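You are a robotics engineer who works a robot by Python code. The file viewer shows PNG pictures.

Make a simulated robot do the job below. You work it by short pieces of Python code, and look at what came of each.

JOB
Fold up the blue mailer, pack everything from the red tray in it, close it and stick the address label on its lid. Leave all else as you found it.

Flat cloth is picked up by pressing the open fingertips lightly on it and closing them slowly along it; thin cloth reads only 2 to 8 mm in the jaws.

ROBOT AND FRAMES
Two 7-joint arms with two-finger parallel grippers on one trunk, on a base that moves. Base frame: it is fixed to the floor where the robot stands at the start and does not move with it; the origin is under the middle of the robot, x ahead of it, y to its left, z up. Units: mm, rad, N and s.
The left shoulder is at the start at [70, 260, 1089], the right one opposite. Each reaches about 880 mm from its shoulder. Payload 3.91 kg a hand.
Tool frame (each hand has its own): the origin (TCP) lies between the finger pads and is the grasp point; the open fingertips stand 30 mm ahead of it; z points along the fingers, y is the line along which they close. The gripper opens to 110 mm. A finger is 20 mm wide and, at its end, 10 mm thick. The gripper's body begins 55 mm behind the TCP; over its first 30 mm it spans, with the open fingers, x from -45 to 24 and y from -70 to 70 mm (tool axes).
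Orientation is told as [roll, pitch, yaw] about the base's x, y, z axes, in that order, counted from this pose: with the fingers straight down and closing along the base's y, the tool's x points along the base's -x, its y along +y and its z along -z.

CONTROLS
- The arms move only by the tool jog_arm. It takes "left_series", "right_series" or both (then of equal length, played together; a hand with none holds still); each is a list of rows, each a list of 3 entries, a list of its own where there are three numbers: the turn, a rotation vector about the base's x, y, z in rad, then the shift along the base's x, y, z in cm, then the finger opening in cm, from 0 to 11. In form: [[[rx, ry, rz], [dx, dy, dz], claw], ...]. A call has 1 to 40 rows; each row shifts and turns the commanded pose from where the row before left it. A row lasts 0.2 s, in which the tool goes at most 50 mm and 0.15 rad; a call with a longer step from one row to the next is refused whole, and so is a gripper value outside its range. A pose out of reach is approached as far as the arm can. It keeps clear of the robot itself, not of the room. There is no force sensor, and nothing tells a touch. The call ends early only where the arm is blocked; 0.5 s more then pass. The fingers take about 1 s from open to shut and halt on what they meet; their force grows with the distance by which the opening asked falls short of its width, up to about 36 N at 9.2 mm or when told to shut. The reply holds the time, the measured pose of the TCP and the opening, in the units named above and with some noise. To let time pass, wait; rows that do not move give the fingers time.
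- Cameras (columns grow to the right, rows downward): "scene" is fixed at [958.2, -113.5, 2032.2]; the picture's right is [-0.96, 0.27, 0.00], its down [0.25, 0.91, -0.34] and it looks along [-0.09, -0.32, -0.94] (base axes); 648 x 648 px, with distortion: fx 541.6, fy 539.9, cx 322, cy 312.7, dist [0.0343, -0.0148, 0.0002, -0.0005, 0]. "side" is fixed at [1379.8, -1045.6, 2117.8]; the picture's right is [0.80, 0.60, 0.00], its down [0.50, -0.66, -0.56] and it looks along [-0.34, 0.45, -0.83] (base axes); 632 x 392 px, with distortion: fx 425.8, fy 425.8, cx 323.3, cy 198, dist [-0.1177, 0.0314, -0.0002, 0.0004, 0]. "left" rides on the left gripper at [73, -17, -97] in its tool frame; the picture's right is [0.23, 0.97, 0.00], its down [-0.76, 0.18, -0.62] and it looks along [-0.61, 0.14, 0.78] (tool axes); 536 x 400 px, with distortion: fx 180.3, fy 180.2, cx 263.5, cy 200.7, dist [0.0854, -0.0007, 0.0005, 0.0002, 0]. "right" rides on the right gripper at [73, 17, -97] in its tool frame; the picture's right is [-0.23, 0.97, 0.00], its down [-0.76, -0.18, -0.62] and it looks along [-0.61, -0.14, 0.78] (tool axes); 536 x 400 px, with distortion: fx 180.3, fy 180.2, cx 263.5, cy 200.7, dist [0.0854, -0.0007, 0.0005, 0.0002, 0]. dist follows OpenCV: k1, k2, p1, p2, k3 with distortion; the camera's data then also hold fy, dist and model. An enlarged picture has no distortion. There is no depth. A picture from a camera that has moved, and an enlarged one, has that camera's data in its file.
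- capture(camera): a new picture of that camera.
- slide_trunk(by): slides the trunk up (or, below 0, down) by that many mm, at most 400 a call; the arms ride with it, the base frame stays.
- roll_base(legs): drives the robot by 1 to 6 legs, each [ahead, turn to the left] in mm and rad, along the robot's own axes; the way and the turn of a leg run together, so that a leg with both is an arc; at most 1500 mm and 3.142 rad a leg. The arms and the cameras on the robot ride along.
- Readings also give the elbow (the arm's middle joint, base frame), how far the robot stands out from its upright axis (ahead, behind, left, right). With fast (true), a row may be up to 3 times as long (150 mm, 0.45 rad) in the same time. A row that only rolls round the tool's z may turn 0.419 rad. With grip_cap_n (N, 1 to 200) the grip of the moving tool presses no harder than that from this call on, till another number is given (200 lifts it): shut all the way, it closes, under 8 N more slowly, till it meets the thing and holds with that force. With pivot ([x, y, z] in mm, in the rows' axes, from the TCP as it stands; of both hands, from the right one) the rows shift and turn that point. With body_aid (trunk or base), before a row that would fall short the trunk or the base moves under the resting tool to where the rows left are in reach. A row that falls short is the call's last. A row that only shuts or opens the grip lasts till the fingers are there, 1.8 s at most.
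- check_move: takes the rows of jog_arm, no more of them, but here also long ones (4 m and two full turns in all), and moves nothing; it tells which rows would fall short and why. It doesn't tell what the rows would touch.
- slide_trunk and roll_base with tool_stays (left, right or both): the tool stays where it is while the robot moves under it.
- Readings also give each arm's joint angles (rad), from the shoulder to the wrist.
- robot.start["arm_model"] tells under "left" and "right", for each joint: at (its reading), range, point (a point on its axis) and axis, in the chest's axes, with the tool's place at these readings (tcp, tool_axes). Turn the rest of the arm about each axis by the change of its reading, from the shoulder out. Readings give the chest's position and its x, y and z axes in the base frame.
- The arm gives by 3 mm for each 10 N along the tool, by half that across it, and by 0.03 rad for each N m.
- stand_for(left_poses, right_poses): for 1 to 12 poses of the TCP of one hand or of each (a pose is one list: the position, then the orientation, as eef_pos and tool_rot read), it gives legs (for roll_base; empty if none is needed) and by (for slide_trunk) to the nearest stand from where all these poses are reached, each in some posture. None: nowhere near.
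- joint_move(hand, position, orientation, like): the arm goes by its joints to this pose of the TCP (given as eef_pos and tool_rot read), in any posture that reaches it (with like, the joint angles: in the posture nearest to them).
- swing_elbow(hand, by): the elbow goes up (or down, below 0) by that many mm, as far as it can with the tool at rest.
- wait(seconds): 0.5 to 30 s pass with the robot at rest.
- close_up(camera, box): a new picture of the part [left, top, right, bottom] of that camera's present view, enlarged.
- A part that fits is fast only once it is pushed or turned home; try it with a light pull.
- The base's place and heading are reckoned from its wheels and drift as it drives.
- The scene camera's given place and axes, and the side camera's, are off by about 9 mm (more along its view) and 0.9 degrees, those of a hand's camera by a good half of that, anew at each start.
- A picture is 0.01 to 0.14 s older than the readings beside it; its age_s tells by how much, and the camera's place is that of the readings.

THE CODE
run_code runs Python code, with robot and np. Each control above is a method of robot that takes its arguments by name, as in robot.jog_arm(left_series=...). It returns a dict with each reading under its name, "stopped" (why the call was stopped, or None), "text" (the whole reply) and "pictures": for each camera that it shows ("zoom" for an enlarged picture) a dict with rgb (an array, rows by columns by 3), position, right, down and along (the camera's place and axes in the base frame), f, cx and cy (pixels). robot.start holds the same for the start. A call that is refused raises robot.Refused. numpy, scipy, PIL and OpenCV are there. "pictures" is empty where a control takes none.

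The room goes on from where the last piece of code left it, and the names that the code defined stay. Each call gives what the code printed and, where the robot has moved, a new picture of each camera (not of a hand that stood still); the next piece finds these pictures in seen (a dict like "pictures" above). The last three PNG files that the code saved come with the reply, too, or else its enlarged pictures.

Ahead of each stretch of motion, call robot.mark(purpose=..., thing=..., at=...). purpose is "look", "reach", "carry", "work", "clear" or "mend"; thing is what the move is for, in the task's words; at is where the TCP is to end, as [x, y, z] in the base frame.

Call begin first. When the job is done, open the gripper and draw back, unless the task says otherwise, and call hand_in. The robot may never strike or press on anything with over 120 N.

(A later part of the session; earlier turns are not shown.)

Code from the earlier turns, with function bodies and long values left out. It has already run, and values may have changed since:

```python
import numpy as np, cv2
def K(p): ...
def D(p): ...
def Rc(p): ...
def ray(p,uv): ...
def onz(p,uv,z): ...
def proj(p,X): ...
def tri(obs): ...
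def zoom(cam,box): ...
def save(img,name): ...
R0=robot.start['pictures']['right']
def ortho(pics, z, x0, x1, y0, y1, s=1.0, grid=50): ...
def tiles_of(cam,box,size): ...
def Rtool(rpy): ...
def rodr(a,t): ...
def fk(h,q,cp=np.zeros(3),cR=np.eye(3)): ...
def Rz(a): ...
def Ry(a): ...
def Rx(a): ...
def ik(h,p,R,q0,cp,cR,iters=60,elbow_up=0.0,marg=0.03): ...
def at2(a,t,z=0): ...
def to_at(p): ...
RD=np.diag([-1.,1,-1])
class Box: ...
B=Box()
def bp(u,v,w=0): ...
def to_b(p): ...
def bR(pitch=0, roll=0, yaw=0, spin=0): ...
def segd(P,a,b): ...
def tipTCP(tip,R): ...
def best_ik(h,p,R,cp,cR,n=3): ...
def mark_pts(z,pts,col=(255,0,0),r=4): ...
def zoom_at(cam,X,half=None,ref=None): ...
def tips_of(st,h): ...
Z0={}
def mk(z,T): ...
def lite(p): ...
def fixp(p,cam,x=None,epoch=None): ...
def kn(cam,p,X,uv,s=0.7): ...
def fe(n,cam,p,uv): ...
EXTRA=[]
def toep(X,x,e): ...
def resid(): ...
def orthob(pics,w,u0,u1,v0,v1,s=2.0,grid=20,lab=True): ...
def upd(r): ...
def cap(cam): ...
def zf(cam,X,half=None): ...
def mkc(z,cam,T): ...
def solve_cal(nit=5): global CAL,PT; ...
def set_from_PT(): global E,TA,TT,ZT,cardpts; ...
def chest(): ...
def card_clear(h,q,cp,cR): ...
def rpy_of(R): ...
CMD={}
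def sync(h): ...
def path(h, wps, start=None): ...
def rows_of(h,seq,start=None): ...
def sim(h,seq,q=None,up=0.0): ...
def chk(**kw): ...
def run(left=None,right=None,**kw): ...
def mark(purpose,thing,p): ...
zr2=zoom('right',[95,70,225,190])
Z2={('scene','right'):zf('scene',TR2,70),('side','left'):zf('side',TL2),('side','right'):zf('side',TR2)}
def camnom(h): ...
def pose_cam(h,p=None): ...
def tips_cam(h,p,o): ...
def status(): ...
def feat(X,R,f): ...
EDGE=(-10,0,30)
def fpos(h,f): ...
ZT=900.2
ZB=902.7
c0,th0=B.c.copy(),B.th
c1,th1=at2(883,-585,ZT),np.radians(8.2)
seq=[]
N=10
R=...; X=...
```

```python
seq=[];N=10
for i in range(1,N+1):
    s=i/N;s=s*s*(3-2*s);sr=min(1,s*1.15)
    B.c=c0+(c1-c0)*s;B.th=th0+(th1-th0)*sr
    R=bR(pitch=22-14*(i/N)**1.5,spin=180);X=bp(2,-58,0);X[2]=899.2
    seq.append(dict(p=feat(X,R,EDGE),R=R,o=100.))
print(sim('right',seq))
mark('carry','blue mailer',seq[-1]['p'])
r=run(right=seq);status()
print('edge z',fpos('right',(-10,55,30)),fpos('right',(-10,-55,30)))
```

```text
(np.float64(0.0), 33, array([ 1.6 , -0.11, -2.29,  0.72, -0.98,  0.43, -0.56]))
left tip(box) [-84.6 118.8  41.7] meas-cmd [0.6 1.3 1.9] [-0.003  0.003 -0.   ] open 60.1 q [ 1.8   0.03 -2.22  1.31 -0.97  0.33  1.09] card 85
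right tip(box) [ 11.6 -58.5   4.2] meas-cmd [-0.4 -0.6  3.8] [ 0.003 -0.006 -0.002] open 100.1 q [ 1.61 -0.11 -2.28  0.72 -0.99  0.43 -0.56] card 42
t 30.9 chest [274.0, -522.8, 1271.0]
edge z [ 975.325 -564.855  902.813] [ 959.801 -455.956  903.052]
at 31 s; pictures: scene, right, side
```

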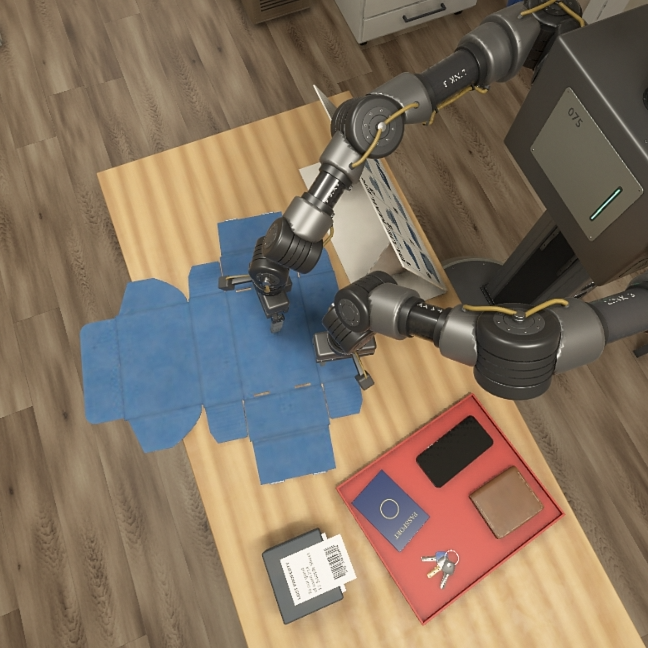

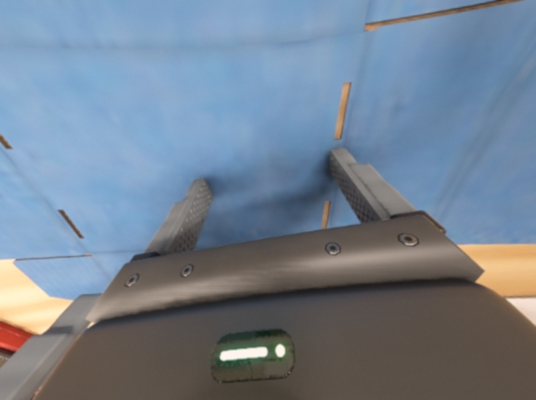

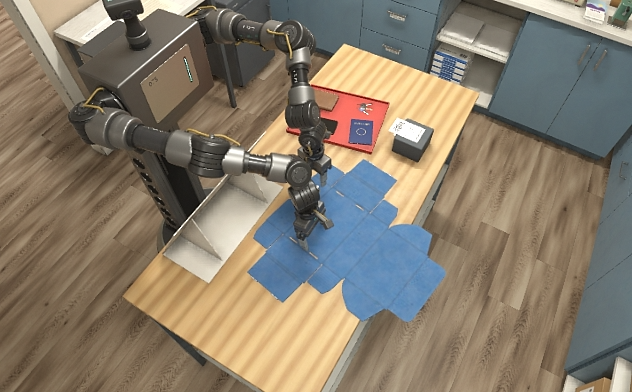

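```python
EXTRA[:]=[('blank',902.7)]
solve_cal(3)
TH=2.4
def hinge(p,ax,deg):
    R=rodr(np.array(ax,float),np.radians(deg));T=np.eye(4);T[:3,:3]=R;p=np.array([p[0],p[1],TH/2]);T[:3,3]=p-R@p;return T
ANG0=dict(F=0,Bk=0,eFL=0,eFR=0,eBL=0,eBR=0,oL=0,oR=0,sL=0,sR=0,iL=0,iR=0,lid=0,wL=0,wR=0,tuck=0)
ANG=dict(ANG0)
def panels(A=None):
    A=dict(ANG,**(A or {}));P={};I=np.eye(4)
    P['base']=(I,[(-81,-125.5),(-81,125.5),(81,125.5),(81,-125.5)])
    TF=hinge((-81,0),(0,1,0),A['F']);TB=hinge((81,0),(0,-1,0),A['Bk'])
    P['F']=(TF,[(-81,-122.5),(-164,-122.5),(-164,-11),(-154,0),(-164,11),(-164,122.5),(-81,122.5)])
    P['Bk']=(TB,[(81,-122.5),(164.5,-122.5),(164.5,122.5),(81,122.5)])
    TLd=TB@hinge((164.5,0),(0,-1,0),A['lid']);P['lid']=(TLd,[(164.5,-114.5),(323,-114.5),(323,114.5),(164.5,114.5)])
    P['tuck']=(TLd@hinge((323,0),(0,-1,0),A['tuck']),[(323,-110),(380,-110),(394,-104),(400,-90),(400,90),(394,104),(380,110),(323,110)])
    for S,s in (('L',1),('R',-1)):
        ear=[(84.5,122.5),(84.5,195.5),(88.5,199.5),(146,199.5),(158.5,174.5),(162,122.5)]
        P['eF'+S]=(TF@hinge((0,s*122.5),(s,0,0),A['eF'+S]),[(-u,s*v) for u,v in ear])
        P['eB'+S]=(TB@hinge((0,s*122.5),(s,0,0),A['eB'+S]),[(u,s*v) for u,v in ear])
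        To=hinge((0,s*125.5),(s,0,0),A['o'+S]);P['o'+S]=(To,[(-82.6,s*125.5),(-82.6,s*208.5),(82.6,s*208.5),(82.6,s*125.5)])
        Ts=To@hinge((0,s*208.5),(s,0,0),A['s'+S]);P['s'+S]=(Ts,[(-78.7,s*208.5),(-78.5,s*215),(78.5,s*215),(78.7,s*208.5)])
        P['i'+S]=(Ts@hinge((0,s*215),(s,0,0),A['i'+S]),[(u,s*v) for u,v in [(-78.5,215),(-75.6,296),(-59,296),(-57,299),(-29,299),(-27,296),(27,296),(29,299),(57,299),(59,296),(75.6,296),(78.5,215)]])
        P['w'+S]=(TLd@hinge((0,s*114.5),(s,0,0),A['w'+S]),[(u,s*v) for u,v in [(167,114.5),(169,127),(174.5,139),(184,151),(198,164),(215,176),(234,188),(291,188),(317,114.5)]])
        for k,su in (('f',-1),('b',1)): P['slot'+S+k]=(I,[(su*26.5,s*116.7),(su*26.5,s*121.2),(su*60,s*121.2),(su*60,s*116.7)])
    return P
def ppt(name,u,v,w=TH,A=None,P=None):
    T=(P or panels(A))[name][0];return bp(*(T@np.array([u,v,w,1.]))[:3])
def overlay(p,A=None,col=(255,255,0),names=None,w=TH):
    im=p['rgb'].copy()
    for n,(T,poly) in panels(A).items():
        if names and n not in names: continue
        X=np.array([(T@[u,v,w,1.])[:3] for u,v in poly]);X=np.vstack([np.linspace(a,b,8) for a,b in zip(X,np.roll(X,-1,0))])
        X=X@Rz(B.th).T+B.c
        ok=(X-p['position'])@p['along']>25
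        uv=proj(p,X)
        for a,b,o1,o2 in zip(uv[:-1],uv[1:],ok[:-1],ok[1:]):
            if o1 and o2 and max(np.abs(a).max(),np.abs(b).max())<3000: cv2.line(im,tuple((a*16).astype(int).tolist()),tuple((b*16).astype(int).tolist()),col,1,cv2.LINE_AA,4)
    return im
def zc(cam,X,half=None): return fixp(zf(cam,X,half),cam)
def zb(cam,box): return fixp(zoom(cam,box),cam)
def fit_pose(pairs):
    # pairs: (box uv, world xy)
    a=np.array([p[0] for p in pairs],float);b=np.array([p[1][:2] for p in pairs],float)
    am,bm=a.mean(0),b.mean(0);H=(a-am).T@(b-bm);th=np.arctan2(H[0,1]-H[1,0],H[0,0]+H[1,1])
    R=Rz(th)[:2,:2];c=bm-R@am;B.c=np.array([c[0],c[1],ZT]);B.th=th
    print('box',to_at(B.c).round(1),np.degrees(th).round(2),'res',np.linalg.norm(a@R.T+c-b,axis=1).round(1))
Sn=fixp(cap('scene'),'scene')
P_=onz(Sn,[(260.5,484),(335.5,469),(218,220.5)],ZB)
fit_pose([((75.6,296),P_[0]),((-75.6,296),P_[1]),((75.6,-296),P_[2])])
z1=zb('scene',[70,190,390,510]);z2=zb('left',[150,0,536,288]);z3=zb('right',[0,0,536,400])
save(overlay(z1),'a.png');save(np.hstack([overlay(z2),overlay(z3)]),'b.png')
```

```text
rms 0.8645819605062796 max 5.258831051070672
[[  4.606   5.693   8.914   4.691  -7.96   12.357]
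 [  4.823   4.558   2.212   0.788   0.412   2.705]
 [ -0.672  -0.714  -0.691   1.603   8.412 -14.163]
 [ -2.431   0.38   -1.242  -0.271  -0.695  -5.171]] [21.03  20.134 15.513 21.146 19.819 17.025  0.    -0.     0.   ]
box [ 904.4 -578.2  900.2] -2.57 res [1.2 2.6 3.4]
at 31 s; pictures: a.png, b.png
```

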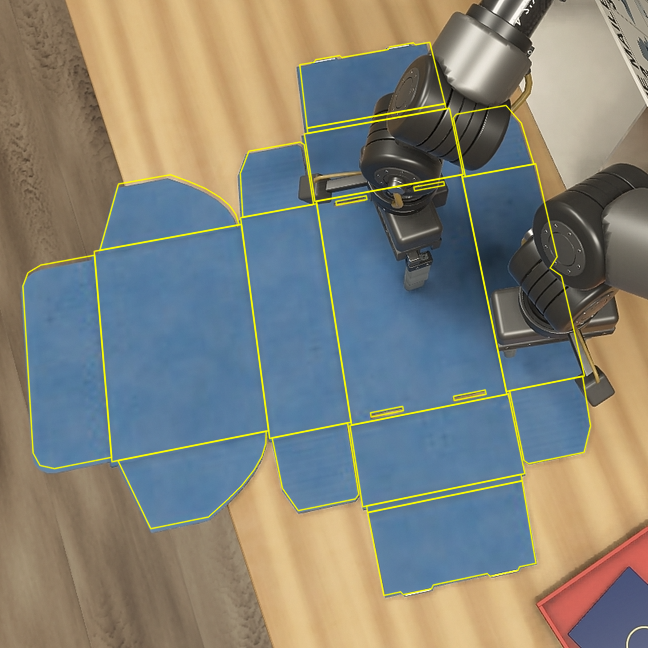

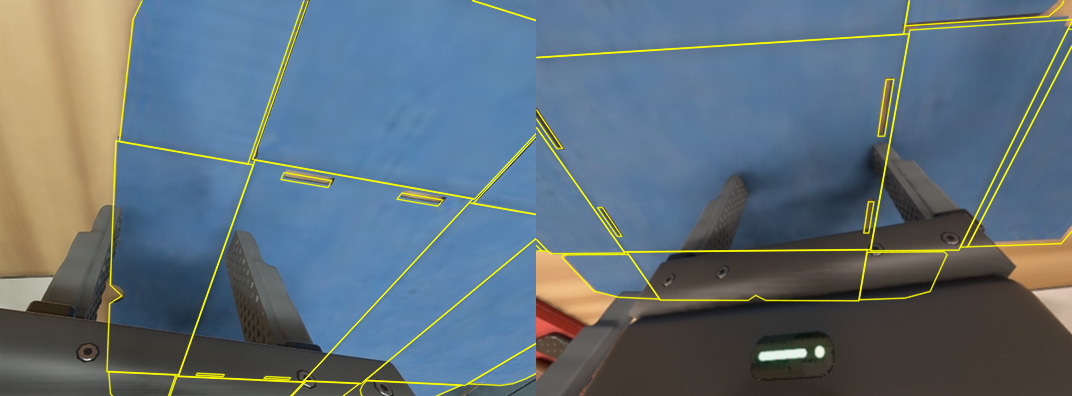

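```python
P0_,R0_=pose_cam('right',R0)
a=fixp(Z0['scene','right'],'scene',epoch=0);b=fixp(Z0['side','right'],'side',epoch=0)
def boxwire(p,P,R,lo,hi,im=None,col=(255,255,0)):
    im=p['rgb'].copy() if im is None else im
    C=np.array([[x,y,z] for x in(lo[0],hi[0]) for y in(lo[1],hi[1]) for z in(lo[2],hi[2])],float);uv=proj(p,C@R.T+P)
    for i in range(8):
        for j in range(i):
            if bin(i^j).count('1')==1: cv2.line(im,tuple(uv[i].astype(int).tolist()),tuple(uv[j].astype(int).tolist()),col,1,cv2.LINE_AA)
    return im
def gwire(p,P,R):
    im=boxwire(p,P,R,(-50,-17,-108),(-24,17,-72));im=boxwire(p,P,R,(-24,-60,-105),(24,60,-55),im,(0,255,0));return boxwire(p,P,R,(62,5,-122),(92,30,-95),im,(255,0,0))
P2_,R2_=pose_cam('right',zr2)
c=fixp(Z2['scene','right'],'scene');d=fixp(Z2['side','right'],'side')
save(np.vstack([np.hstack([gwire(a,P0_,R0_),gwire(c,P2_,R2_)])[:,:1264],np.hstack([gwire(b,P0_,R0_),gwire(d,P2_,R2_)])]),'a.png')
zq=zb('left',[190,40,400,197]);save(np.hstack([zq['rgb'],overlay(zq)]),'b.png')
```

```text
at 31 s; pictures: a.png, b.png
```

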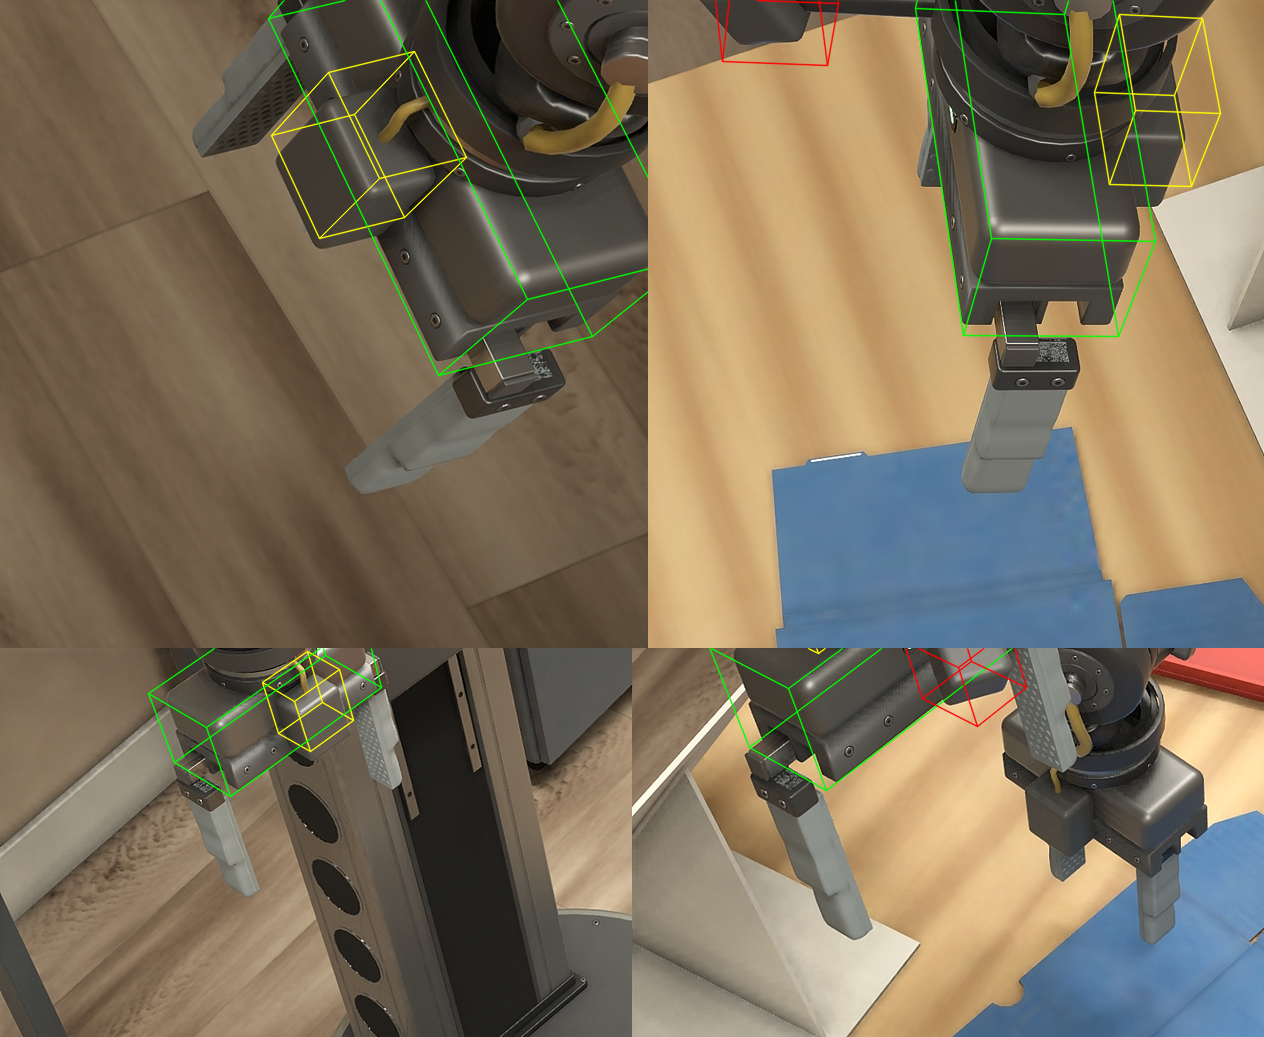

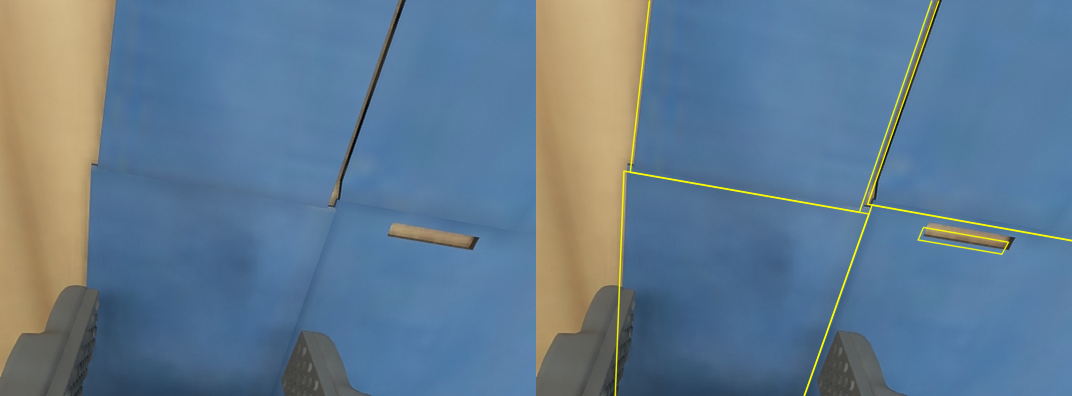

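```python
def bluemask(im):
    im=im.astype(int);return (im[...,2]-im[...,0]>18)
def slot_obs(cam,name,show=None):
    T,poly=panels()[name];c=np.mean(poly,0)
    ref=fixp(cap(cam),cam);X=bp(c[0],c[1],TH);d=(X-ref['position'])@ref['along']
    z=fixp(zoom_at(cam,[X],max(ref['rgb'].shape[1]/12,ref['f']*45/d),ref),cam)
    im=orthob([z],TH,c[0]-26,c[0]+26,c[1]-9,c[1]+9,6.0,0)
    m=(~bluemask(im)).astype(np.uint8);n,lab_,stats,cen=cv2.connectedComponentsWithStats(m)
    if show is not None: show.append(im)
    for i in range(1,n):
        x,y,w,h,a=stats[i]
        if 180<h<225 and 15<w<50 and x>0 and x+w<108:
            return (c,bp(c[0]+26-cen[i][1]/6,c[1]+9-cen[i][0]/6,TH))
def fit_slots(lst):
    show=[];prs=[]
    for cam,n in lst:
        o=slot_obs(cam,n,show);print(cam,n,None if o is None else (to_b(o[1])[:2]-o[0]).round(1))
        if o is not None: prs.append(o)
    if len(prs)>=2: fit_pose(prs)
    return np.hstack(show)
im=fit_slots([('left','slotLf'),('left','slotLb'),('right','slotRb'),('right','slotLb'),('scene','slotLf'),('scene','slotLb'),('scene','slotRb'),('side','slotRb'),('side','slotLb')])
save(im,'a.png')
print(to_b(onz(zq,[(92,165),(87,270)],ZB)))
```

```text
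left slotLf [1.4 1.8]
left slotLb [1.3 2. ]
right slotRb [1.1 0.7]
right slotLb None
scene slotLf [0.5 1.3]
scene slotLb [0.4 2.1]
scene slotRb [2.3 1.9]
side slotRb [2.6 1.6]
side slotLb [0.4 2.2]
box [ 906.  -576.9  900.2] -2.3 res [0.7 0.5 1.4 0.3 0.6 0.4 0.7 0.6]
[[-163.459  123.573    2.5  ]
 [-163.764   88.22     2.5  ]]
at 31 s; pictures: a.png
```

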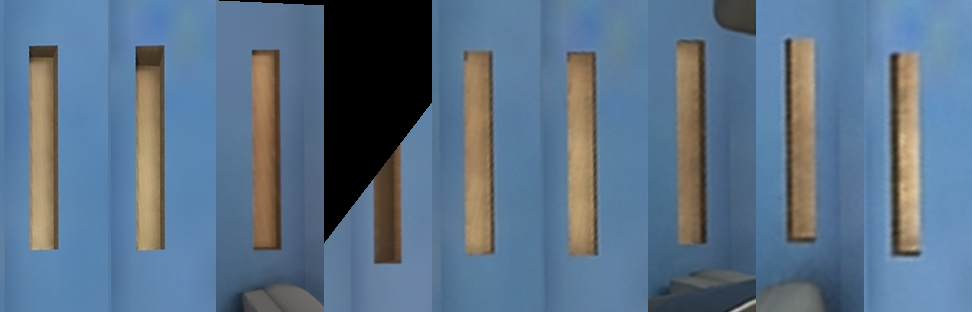

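```python
def off(h):
    p,R=pose_cam(h);return p-CMD[h]['p']
offL=off('left');print(offL)
PADN=(0,-30,30)
def Lfront(u,w,pitch,v=80):
    R=bR(spin=-90,pitch=pitch);return dict(p=feat(bp(u,v,w),R,PADN)-offL,R=R,o=60.)
def wp(d,v=35,n=1): return (d['p'],d['R'],d['o'],v,n)
seq=path('left',[wp(Lfront(-170,10,4),20),wp(Lfront(-169,-0.3,4),4)])
chk(left=seq)
mark('reach','blue mailer front wall',seq[-1]['p'])
r=run(left=seq);status();print(to_b(fpos('left',PADN)))
z=zb('left',[170,110,310,214]);save(z,'a.png')
```

```text
[0.615 1.303 1.853]
left 5 rows; sim (np.float64(0.0), 58, array([ 1.73,  0.04, -2.21,  1.36, -0.94,  0.21,  1.17])) | every row is in reach
left tip(box) [-139.5   80.3    3.6] meas-cmd [0.3 1.5 3.6] [ 0.002  0.003 -0.   ] open 60.1 q [ 1.73  0.04 -2.21  1.35 -0.96  0.22  1.16] card 60
right tip(box) [  0.7 -67.8   4.2] meas-cmd [-0.7 -0.9  3.7] [ 0.003 -0.006 -0.001] open 100.0 q [ 1.61 -0.11 -2.28  0.72 -0.99  0.42 -0.56] card 42
t 32.2 chest [273.6, -523.0, 1271.0]
[-169.4     80.283    1.577]
at 32 s; pictures: scene, left, side, a.png
```

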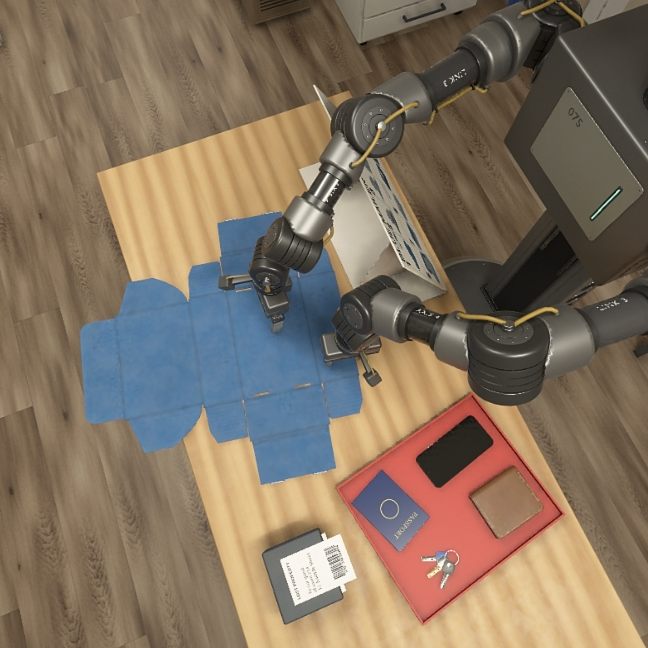

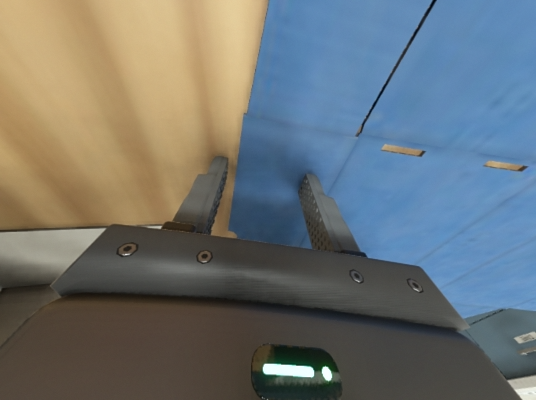

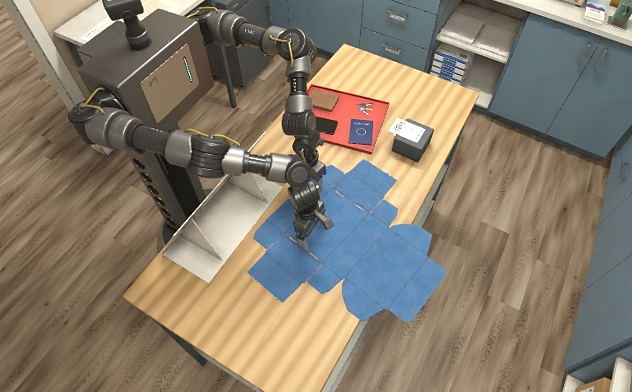

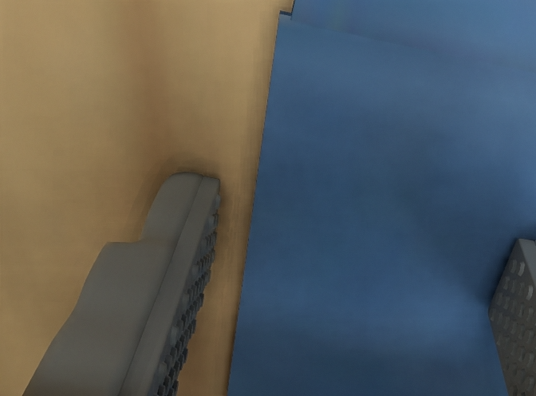

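```python
def arcF(th,r,pitch): 
    t=np.radians(th);return Lfront(-81-r*np.cos(t),r*np.sin(t),pitch)
seq=path('left',[wp(Lfront(-160.5,-0.3,4),3)])+[Lfront(-160.5,0,4)]+[arcF(t,r_,4+t/8) for t,r_ in [(2,79.5),(5,79.5),(9,79.5),(14,79.5),(20,79.5),(27,79.5),(35,79.5)]]
mark('work','blue mailer front wall',arcF(120,62,15)['p'])
r=run(left=seq);status();print(to_b(fpos('left',PADN)))
z=zb('left',[130,80,400,280]);save(z,'a.png')
```

```text
left tip(box) [-118.3   80.7   48.8] meas-cmd [-1.1  2.1  0.7] [-0.003  0.005 -0.002] open 60.1 q [ 1.8   0.06 -2.16  1.38 -0.98  0.2   1.16] card 75
right tip(box) [  1.5 -68.2   4.6] meas-cmd [ 0.2 -1.2  4.2] [ 0.001 -0.004 -0.004] open 100.0 q [ 1.61 -0.11 -2.28  0.72 -0.99  0.42 -0.56] card 42
t 35.1 chest [273.6, -523.3, 1271.0]
[-148.035   80.734   44.556]
at 35 s; pictures: scene, left, side, a.png
```

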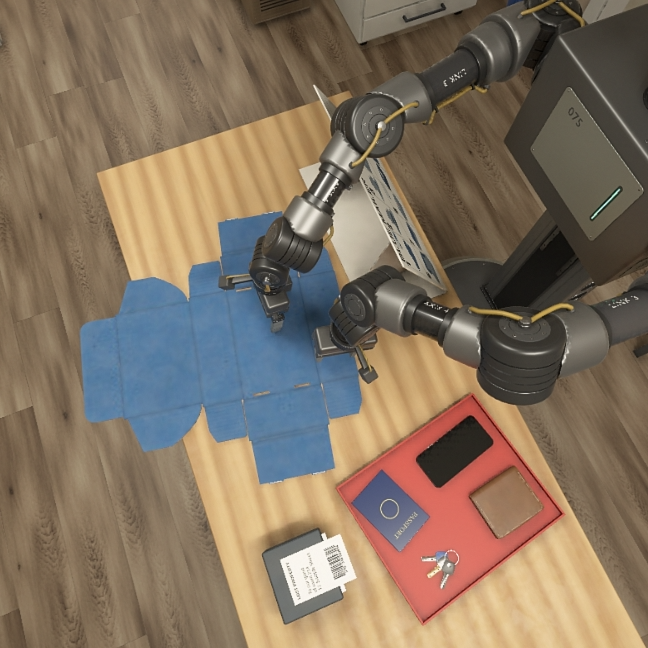

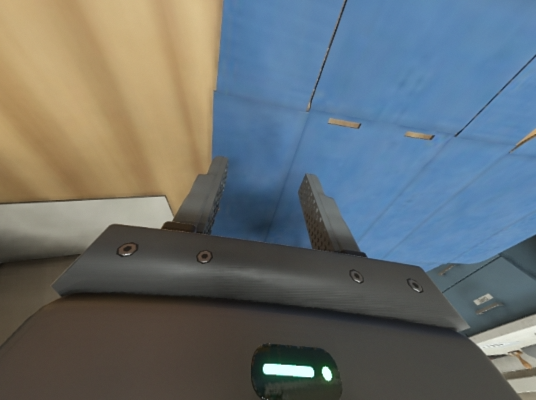

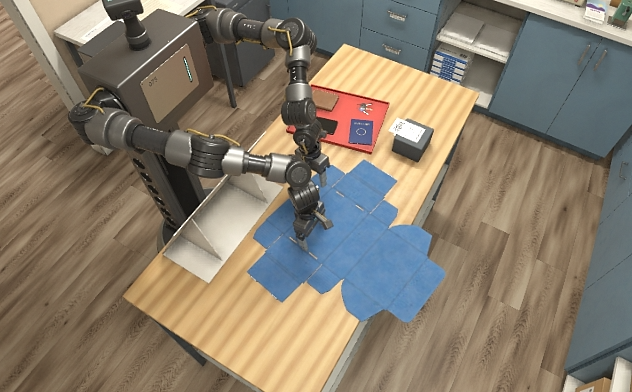

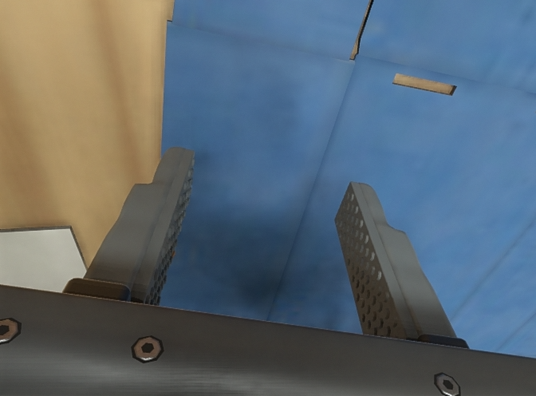

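```python
cprev,thprev=B.c.copy(),B.th;e_prev=bp(-164,80,0)
im=fit_slots([('scene','slotLf'),('scene','slotLb'),('scene','slotRb'),('side','slotRb'),('side','slotLb')])
im=fit_slots([('left','slotLf'),('left','slotLb'),('right','slotRb'),('scene','slotLf'),('scene','slotLb'),('scene','slotRb'),('side','slotRb'),('side','slotLb')])
print('old edge point in new frame',to_b(e_prev),'turn',np.degrees(B.th-thprev))
save(im,'b.png')
z=zb('left',[130,0,400,200]);save(overlay(z),'a.png')
```

```text
scene slotLf [ 0.6 -0.6]
scene slotLb [ 0.5 -0.7]
scene slotRb [-0.2 -1. ]
side slotRb [-0.1 -1.1]
side slotLb [ 0.3 -0.7]
box [ 906.  -577.7  900.2] -2.46 res [0.1 0.2 0.1 0.3 0.2]
left slotLf [0.6 0.7]
left slotLb [0.3 0.5]
right slotRb [ 0.1 -0.8]
scene slotLf [0.2 0.1]
scene slotLb [-0.2  0.1]
scene slotRb [ 0.  -0.1]
side slotRb [ 0.1 -0.3]
side slotLb [-0.1  0.2]
box [ 906.2 -577.6  900.2] -2.51 res [0.7 0.5 0.9 0.  0.4 0.1 0.3 0.3]
old edge point in new frame [-164.573   80.125    0.   ] turn -0.20644337946474178
at 35 s; pictures: b.png, a.png
```

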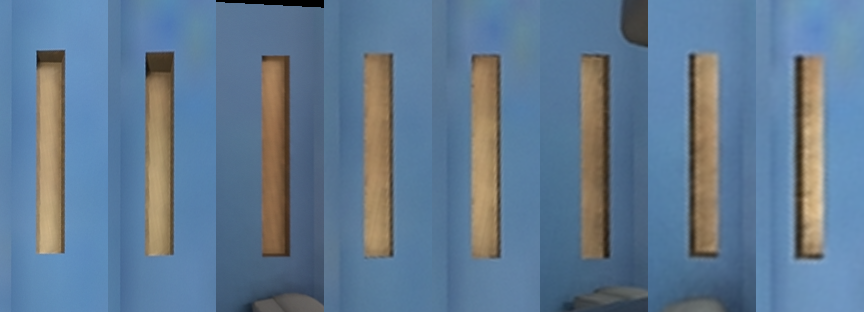

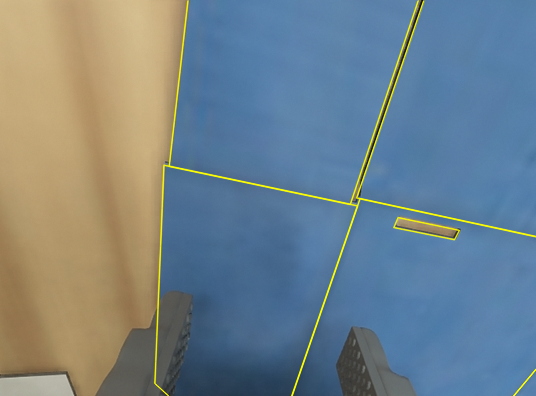

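```python
offL=np.array([0,1.5,1.5])
OP=100.
def Lfront(u,w,pitch,v=70,o=None):
    o=OP if o is None else o
    R=bR(spin=-90,pitch=pitch);return dict(p=feat(bp(u,v,w),R,(0,-o/2,30))-offL,R=R,o=o)
seq=path('left',[wp(Lfront(-171,14,2.3),15,4),wp(Lfront(-168,0,2.3),5),wp(Lfront(-160,0,2.3),3)])
mark('mend','blue mailer front wall',seq[-1]['p'])
r=run(left=seq);status();PADN=(0,-OP/2,30);print(to_b(fpos('left',PADN)),to_b(fpos('left',(0,OP/2,30))))
z=zb('left',[140,110,240,185]);save(z,'a.png')
im=fit_slots([('scene','slotLf'),('scene','slotLb'),('scene','slotRb'),('side','slotRb'),('side','slotLb')])
print(to_b(fpos('left',PADN)))
z=zc('side',[bp(-164,70,5)]);save(z,'b.png')
```

```text
left tip(box) [-111.8   71.3    1.8] meas-cmd [-1.6  2.9  1.3] [-0.     0.005  0.001] open 100.2 q [ 1.71 -0.05 -2.22  1.14 -0.99  0.36  1.06] card 72
right tip(box) [  1.4 -67.7   4.5] meas-cmd [ 0.1 -1.4  4.1] [ 0.001 -0.004 -0.004] open 100.0 q [ 1.62 -0.1  -2.28  0.74 -1.    0.42 -0.56] card 41
t 37.3 chest [272.8, -524.5, 1264.1]
[-161.803   71.311    0.023] [-61.866  71.378   3.585]
scene slotLf [ 0.2 -0.1]
scene slotLb [-0.1 -0.1]
scene slotRb [-0.1 -0.3]
side slotRb [ 0.  -0.5]
side slotLb [0. 0.]
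box [ 906.1 -577.8  900.2] -2.53 res [0.2 0.2 0.1 0.3 0.2]
[-161.838   71.413    0.023]
at 37 s; pictures: scene, left, side, a.png, b.png
```

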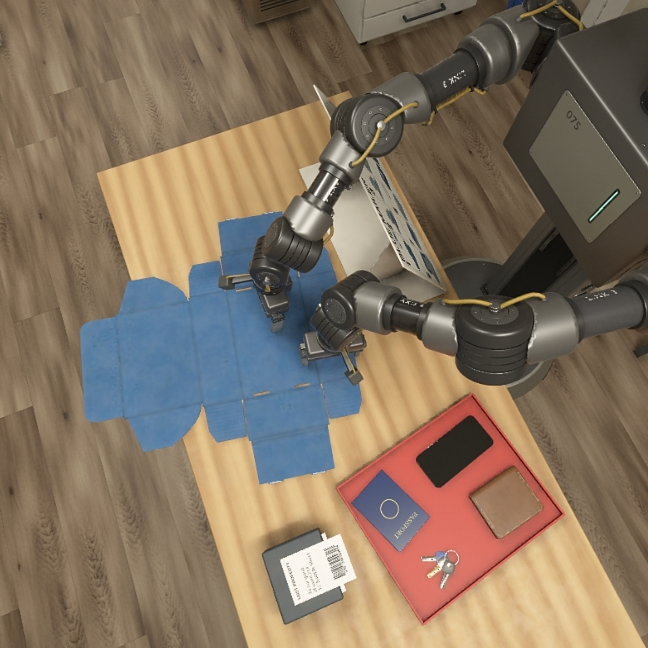

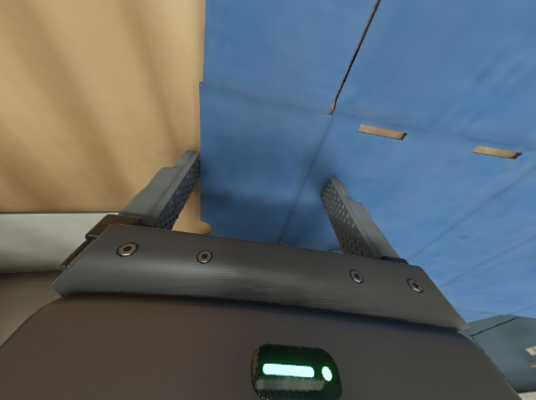

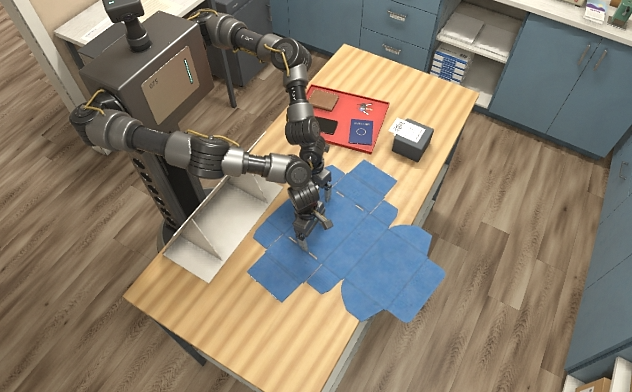

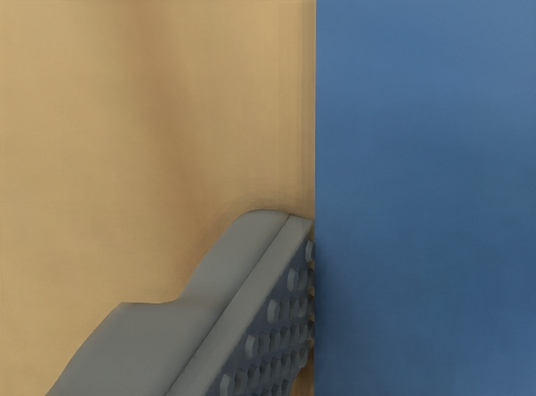

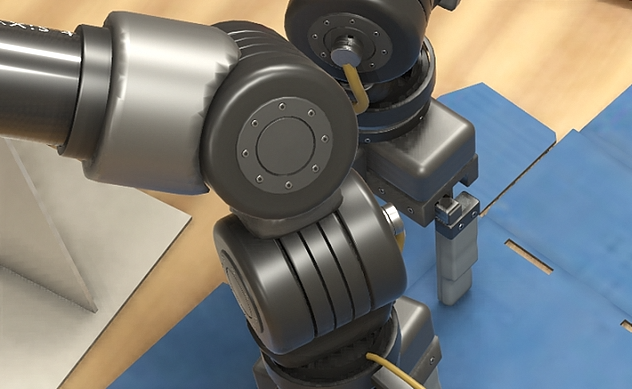

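```python
z=zb('left',[140,110,240,185]);print(to_b(onz(z,[(316,100),(316,300)],ZB)),proj(z,tips_cam('left',cap('left'),100)[:2]))
seq=[Lfront(-158.5,-0.5,2.3),Lfront(-157.5,-0.5,2.3),Lfront(-157.5,-0.5,2.3),Lfront(-157.3,2,2.3),Lfront(-157,5,2.3),Lfront(-156.5,10,2.3)]
mark('work','blue mailer front wall',arcF(120,62,15)['p'])
r=run(left=seq);status();print(to_b(fpos('left',PADN)),to_b(fpos('left',(0,OP/2,30))))
z=zb('left',[140,110,240,185]);save(z,'a.png')
im=fit_slots([('scene','slotLf'),('scene','slotLb'),('scene','slotRb'),('side','slotRb'),('side','slotLb')])
z=zc('side',[bp(-164,150,5)]);save(overlay(z),'b.png')
```

```text
[[-162.302   98.5      2.5  ]
 [-162.225   69.827    2.5  ]] [[322.336 341.24 ]
 [323.16  218.442]]
left tip(box) [-109.3   71.4    9.8] meas-cmd [-2.4  2.9 -0.7] [ 0.003  0.007 -0.004] open 100.6 q [ 1.72 -0.06 -2.22  1.12 -1.    0.38  1.05] card 75
right tip(box) [  0.8 -68.5   3.8] meas-cmd [-0.6 -2.3  3.4] [-0.    -0.006 -0.008] open 100.1 q [ 1.62 -0.1  -2.27  0.74 -1.    0.42 -0.56] card 41
t 38.9 chest [272.8, -524.2, 1264.1]
[-159.242   71.571    8.194] [-59.295  71.204  11.459]
scene slotLf [ 3.8 -0.4]
scene slotLb [ 3.5 -1.4]
scene slotRb [ 0.5 -1.6]
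side slotRb [ 0.7 -1.8]
side slotLb [ 3.5 -1.4]
box [ 908.  -579.1  900.2] -3.26 res [0.1 0.2 0.1 0.3 0.2]
at 39 s; pictures: scene, left, side, a.png, b.png
```

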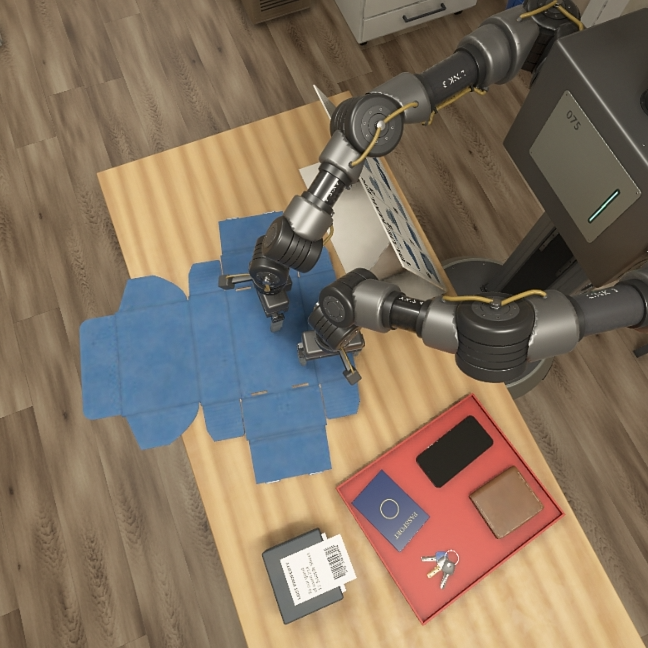

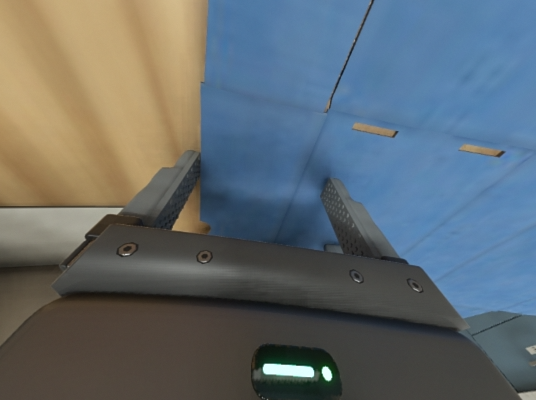

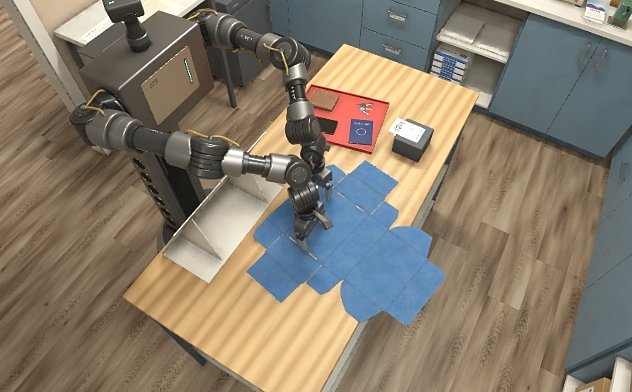

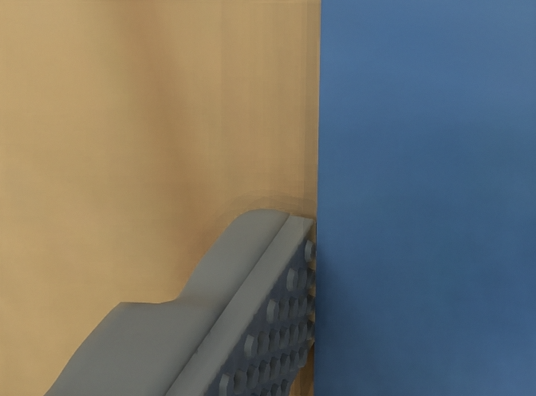

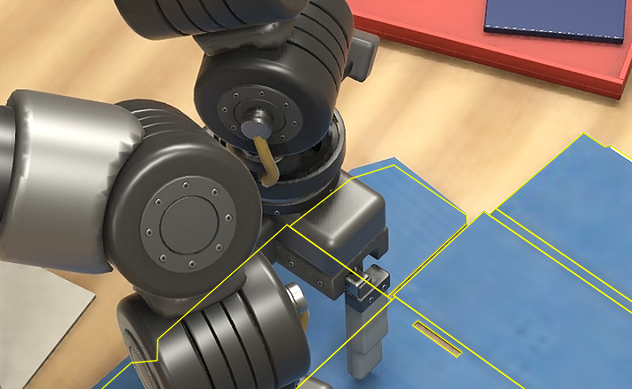

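```python
print(to_b(CMD['left']['p']+offL+CMD['left']['R']@PADN))
def arcF(th,r,pitch,o=None): 
    t=np.radians(th);return Lfront(-81-r*np.cos(t),r*np.sin(t),pitch,v=72,o=o)
seq=[arcF(t,r_,p_) for t,r_,p_ in [(11,78.8,2.5),(16,78.6,3),(22,78.4,3.5),(29,78.2,4),(37,78,5),(45,77.8,7),(53,77.3,9),(61,76,11),(69,73,13),(78,69,14),(88,65,15),(98,63,15),(107,62,15),(113,62,15),(116,62,15)]]
chk(left=seq)
r=run(left=seq);status();print(to_b(fpos('left',PADN)))
ANG['F']=118
z=zc('side',[bp(-81,60,40)],70);save(overlay(z,names=['F','eFL','eFR','base']),'b.png')
z=zb('left',[0,0,536,400]);save(overlay(z,names=['F','eFL','eFR','base']),'a.png')
```

```text
[-159.499   68.952   10.   ]
left 15 rows; sim (np.float64(0.0), 79, array([ 1.73, -0.17, -2.3 ,  0.76, -0.91,  0.45,  0.92])) | every row is in reach
left tip(box) [-7.3 73.2 67.8] meas-cmd [-1.6  2.8  0.6] [-0.001  0.003  0.   ] open 100.0 q [ 1.72 -0.16 -2.23  0.73 -0.98  0.41  0.85] card 104
right tip(box) [ -0.4 -67.3   3.8] meas-cmd [-0.5 -2.1  3.4] [-0.    -0.005 -0.007] open 100.0 q [ 1.62 -0.1  -2.28  0.74 -1.    0.42 -0.56] card 41
t 42.2 chest [273.0, -523.3, 1264.2]
[-55.643  73.185  54.98 ]
at 42 s; pictures: scene, left, side, b.png, a.png
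```

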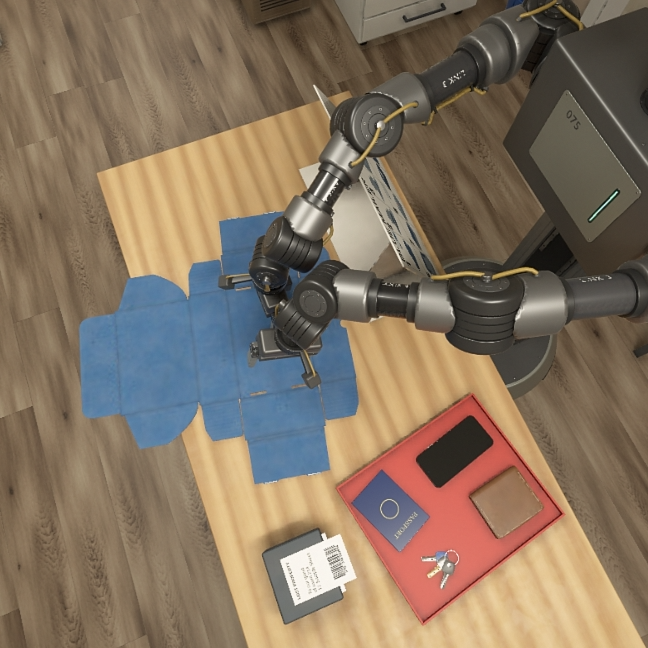

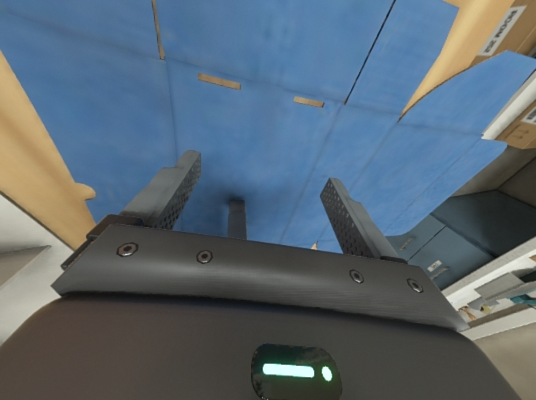

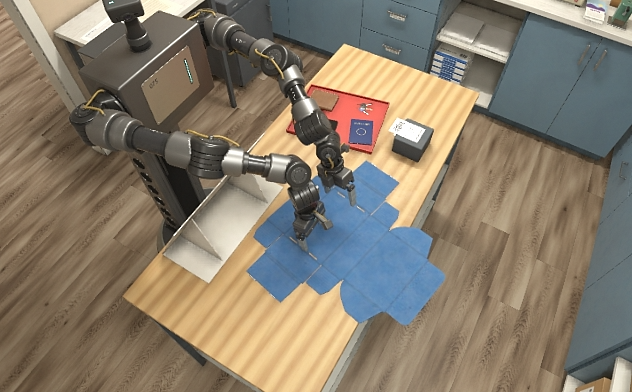

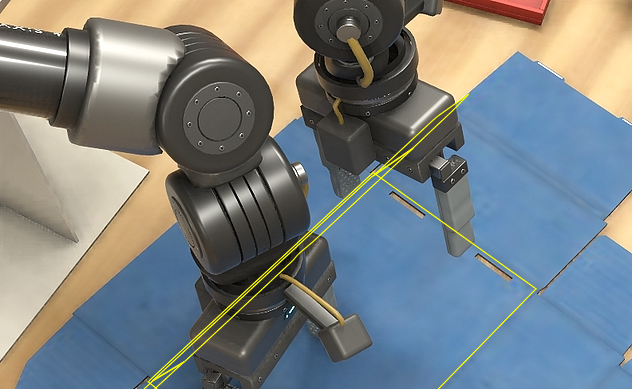

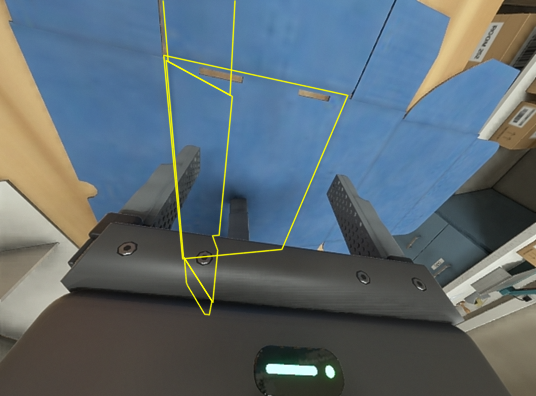

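```python
ANG['F']=0
im=fit_slots([('scene','slotLf'),('scene','slotLb'),('side','slotRb'),('side','slotLb'),('left','slotLf'),('left','slotLb'),('right','slotRb')])
z=zc('side',[bp(-125,-160,0)]);z2=zc('scene',[bp(-125,160,0)])
save(np.hstack([z['rgb'],overlay(z)]),'a.png');save(np.hstack([z2['rgb'],overlay(z2)]),'b.png')
z3=zb('left',[0,0,260,260]);save(np.hstack([z3['rgb'],overlay(z3)]),'c.png')
```

```text
scene slotLf None
scene slotLb [1.9 0. ]
side slotRb [ 0.3 -0.5]
side slotLb [ 2. -0.]
left slotLf [3.2 1.3]
left slotLb [2.6 0.4]
right slotRb [-0.9 -1. ]
box [ 909.1 -579.   900.2] -3.96 res [0.6 0.8 0.5 0.8 0.5 1. ]
at 42 s; pictures: a.png, b.png, c.png
```

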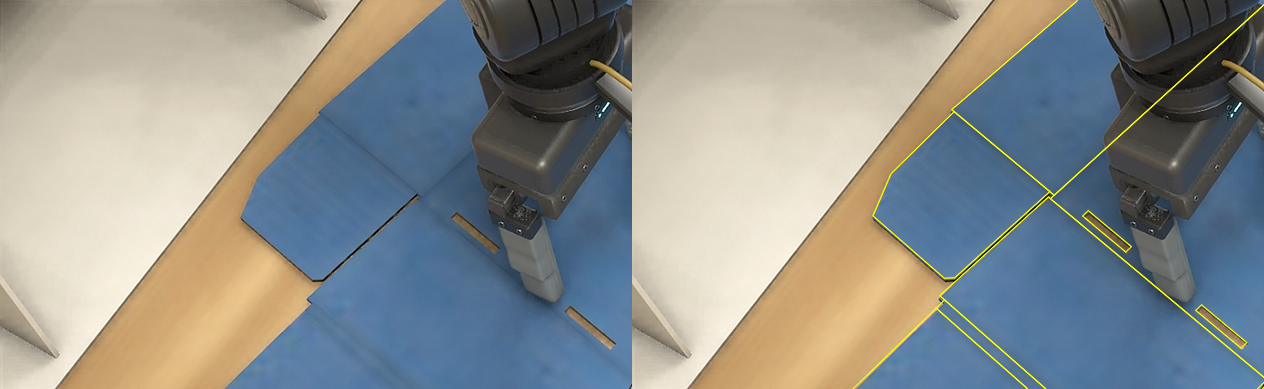

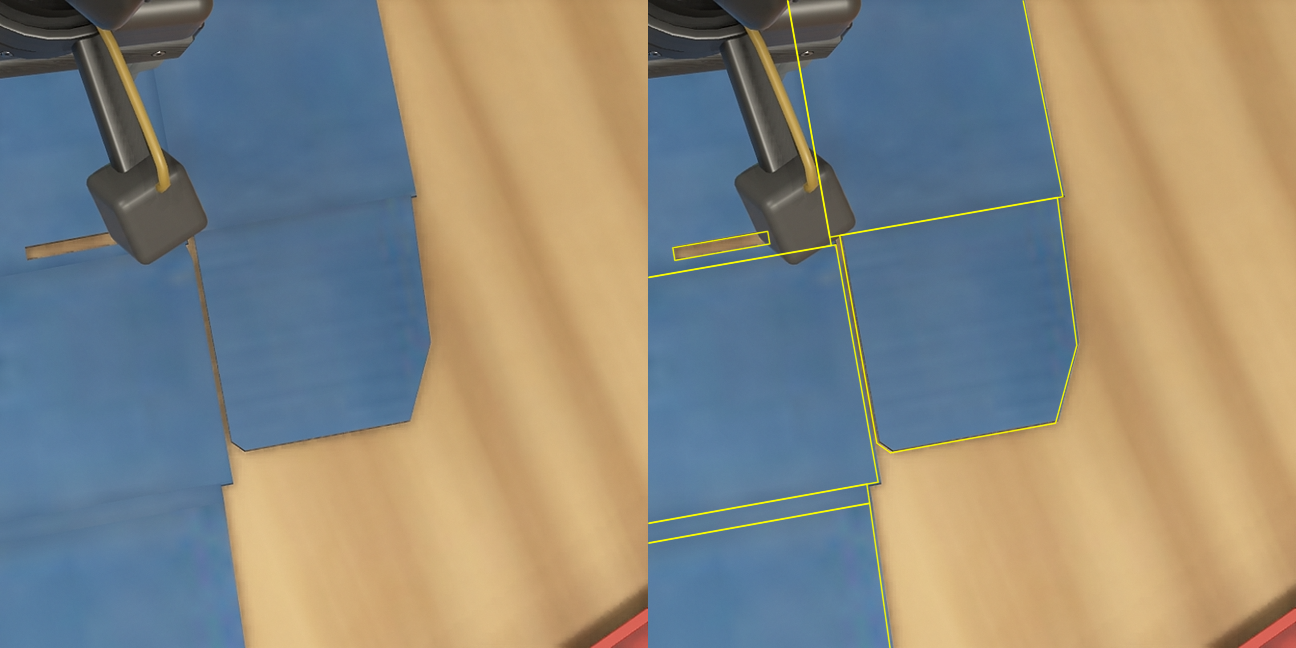

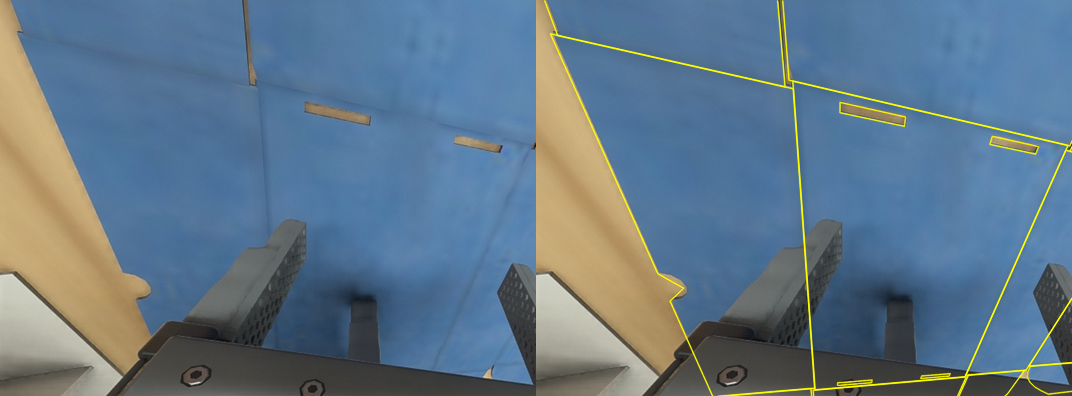

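```python
def Rg(ph,ga,ro): return Rz(B.th)@Ry(-np.radians(ph))@Rz(np.radians(ga))@Rx(np.radians(ro))@Rz(-np.pi/2)@RD
FA=(-10,-50,30);FC=(10,-50,22)
def Lg(u,w,ph,ga,ro,f=FA,v=62,o=100.):
    R=Rg(ph,ga,ro);return dict(p=feat(bp(u,v,w),R,f)-offL,R=R,o=o)
seqL=path('left',[wp(Lg(-165,28,4,7,2),40),wp(Lg(-168,6,2.3,7,2),15)])
seqR=path('right',[(CMD['right']['p']-[0,0,5],None,None,2)])
chk(left=seqL)
mark('mend','blue mailer front wall',seqL[-1]['p'])
r=run(left=seqL,right=seqR);status();print(to_b(fpos('left',FA)))
im=fit_slots([('scene','slotLf'),('scene','slotLb'),('side','slotRb'),('side','slotLb')])
z=zb('left',[140,110,240,185]);save(z,'a.png')
```

```text
left 5 rows; sim (np.float64(0.0), 77, array([ 1.67, -0.02, -2.1 ,  1.12, -1.13,  0.27,  1.08])) | every row is in reach
left tip(box) [-121.5   78.3    6.3] meas-cmd [-1.8  1.8 -0.5] [ 0.002  0.    -0.002] open 100.0 q [ 1.66 -0.02 -2.09  1.12 -1.14  0.26  1.07] card 77
right tip(box) [ -0.7 -67.8   3.8] meas-cmd [-0.7 -2.1  8.3] [-0.    -0.007 -0.006] open 100.0 q [ 1.6  -0.1  -2.22  0.69 -1.05  0.39 -0.61] card 36
t 44.4 chest [271.1, -522.6, 1265.4]
[-169.88    62.342    4.028]
scene slotLf [-0.3 -0.2]
scene slotLb [-0.5  0.2]
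side slotRb [ 0.6 -0.3]
side slotLb [-0.4  0.2]
box [ 909.2 -579.1  900.2] -3.71 res [0.1 0.2 0.4 0.2]
at 44 s; pictures: scene, left, side, a.png
```

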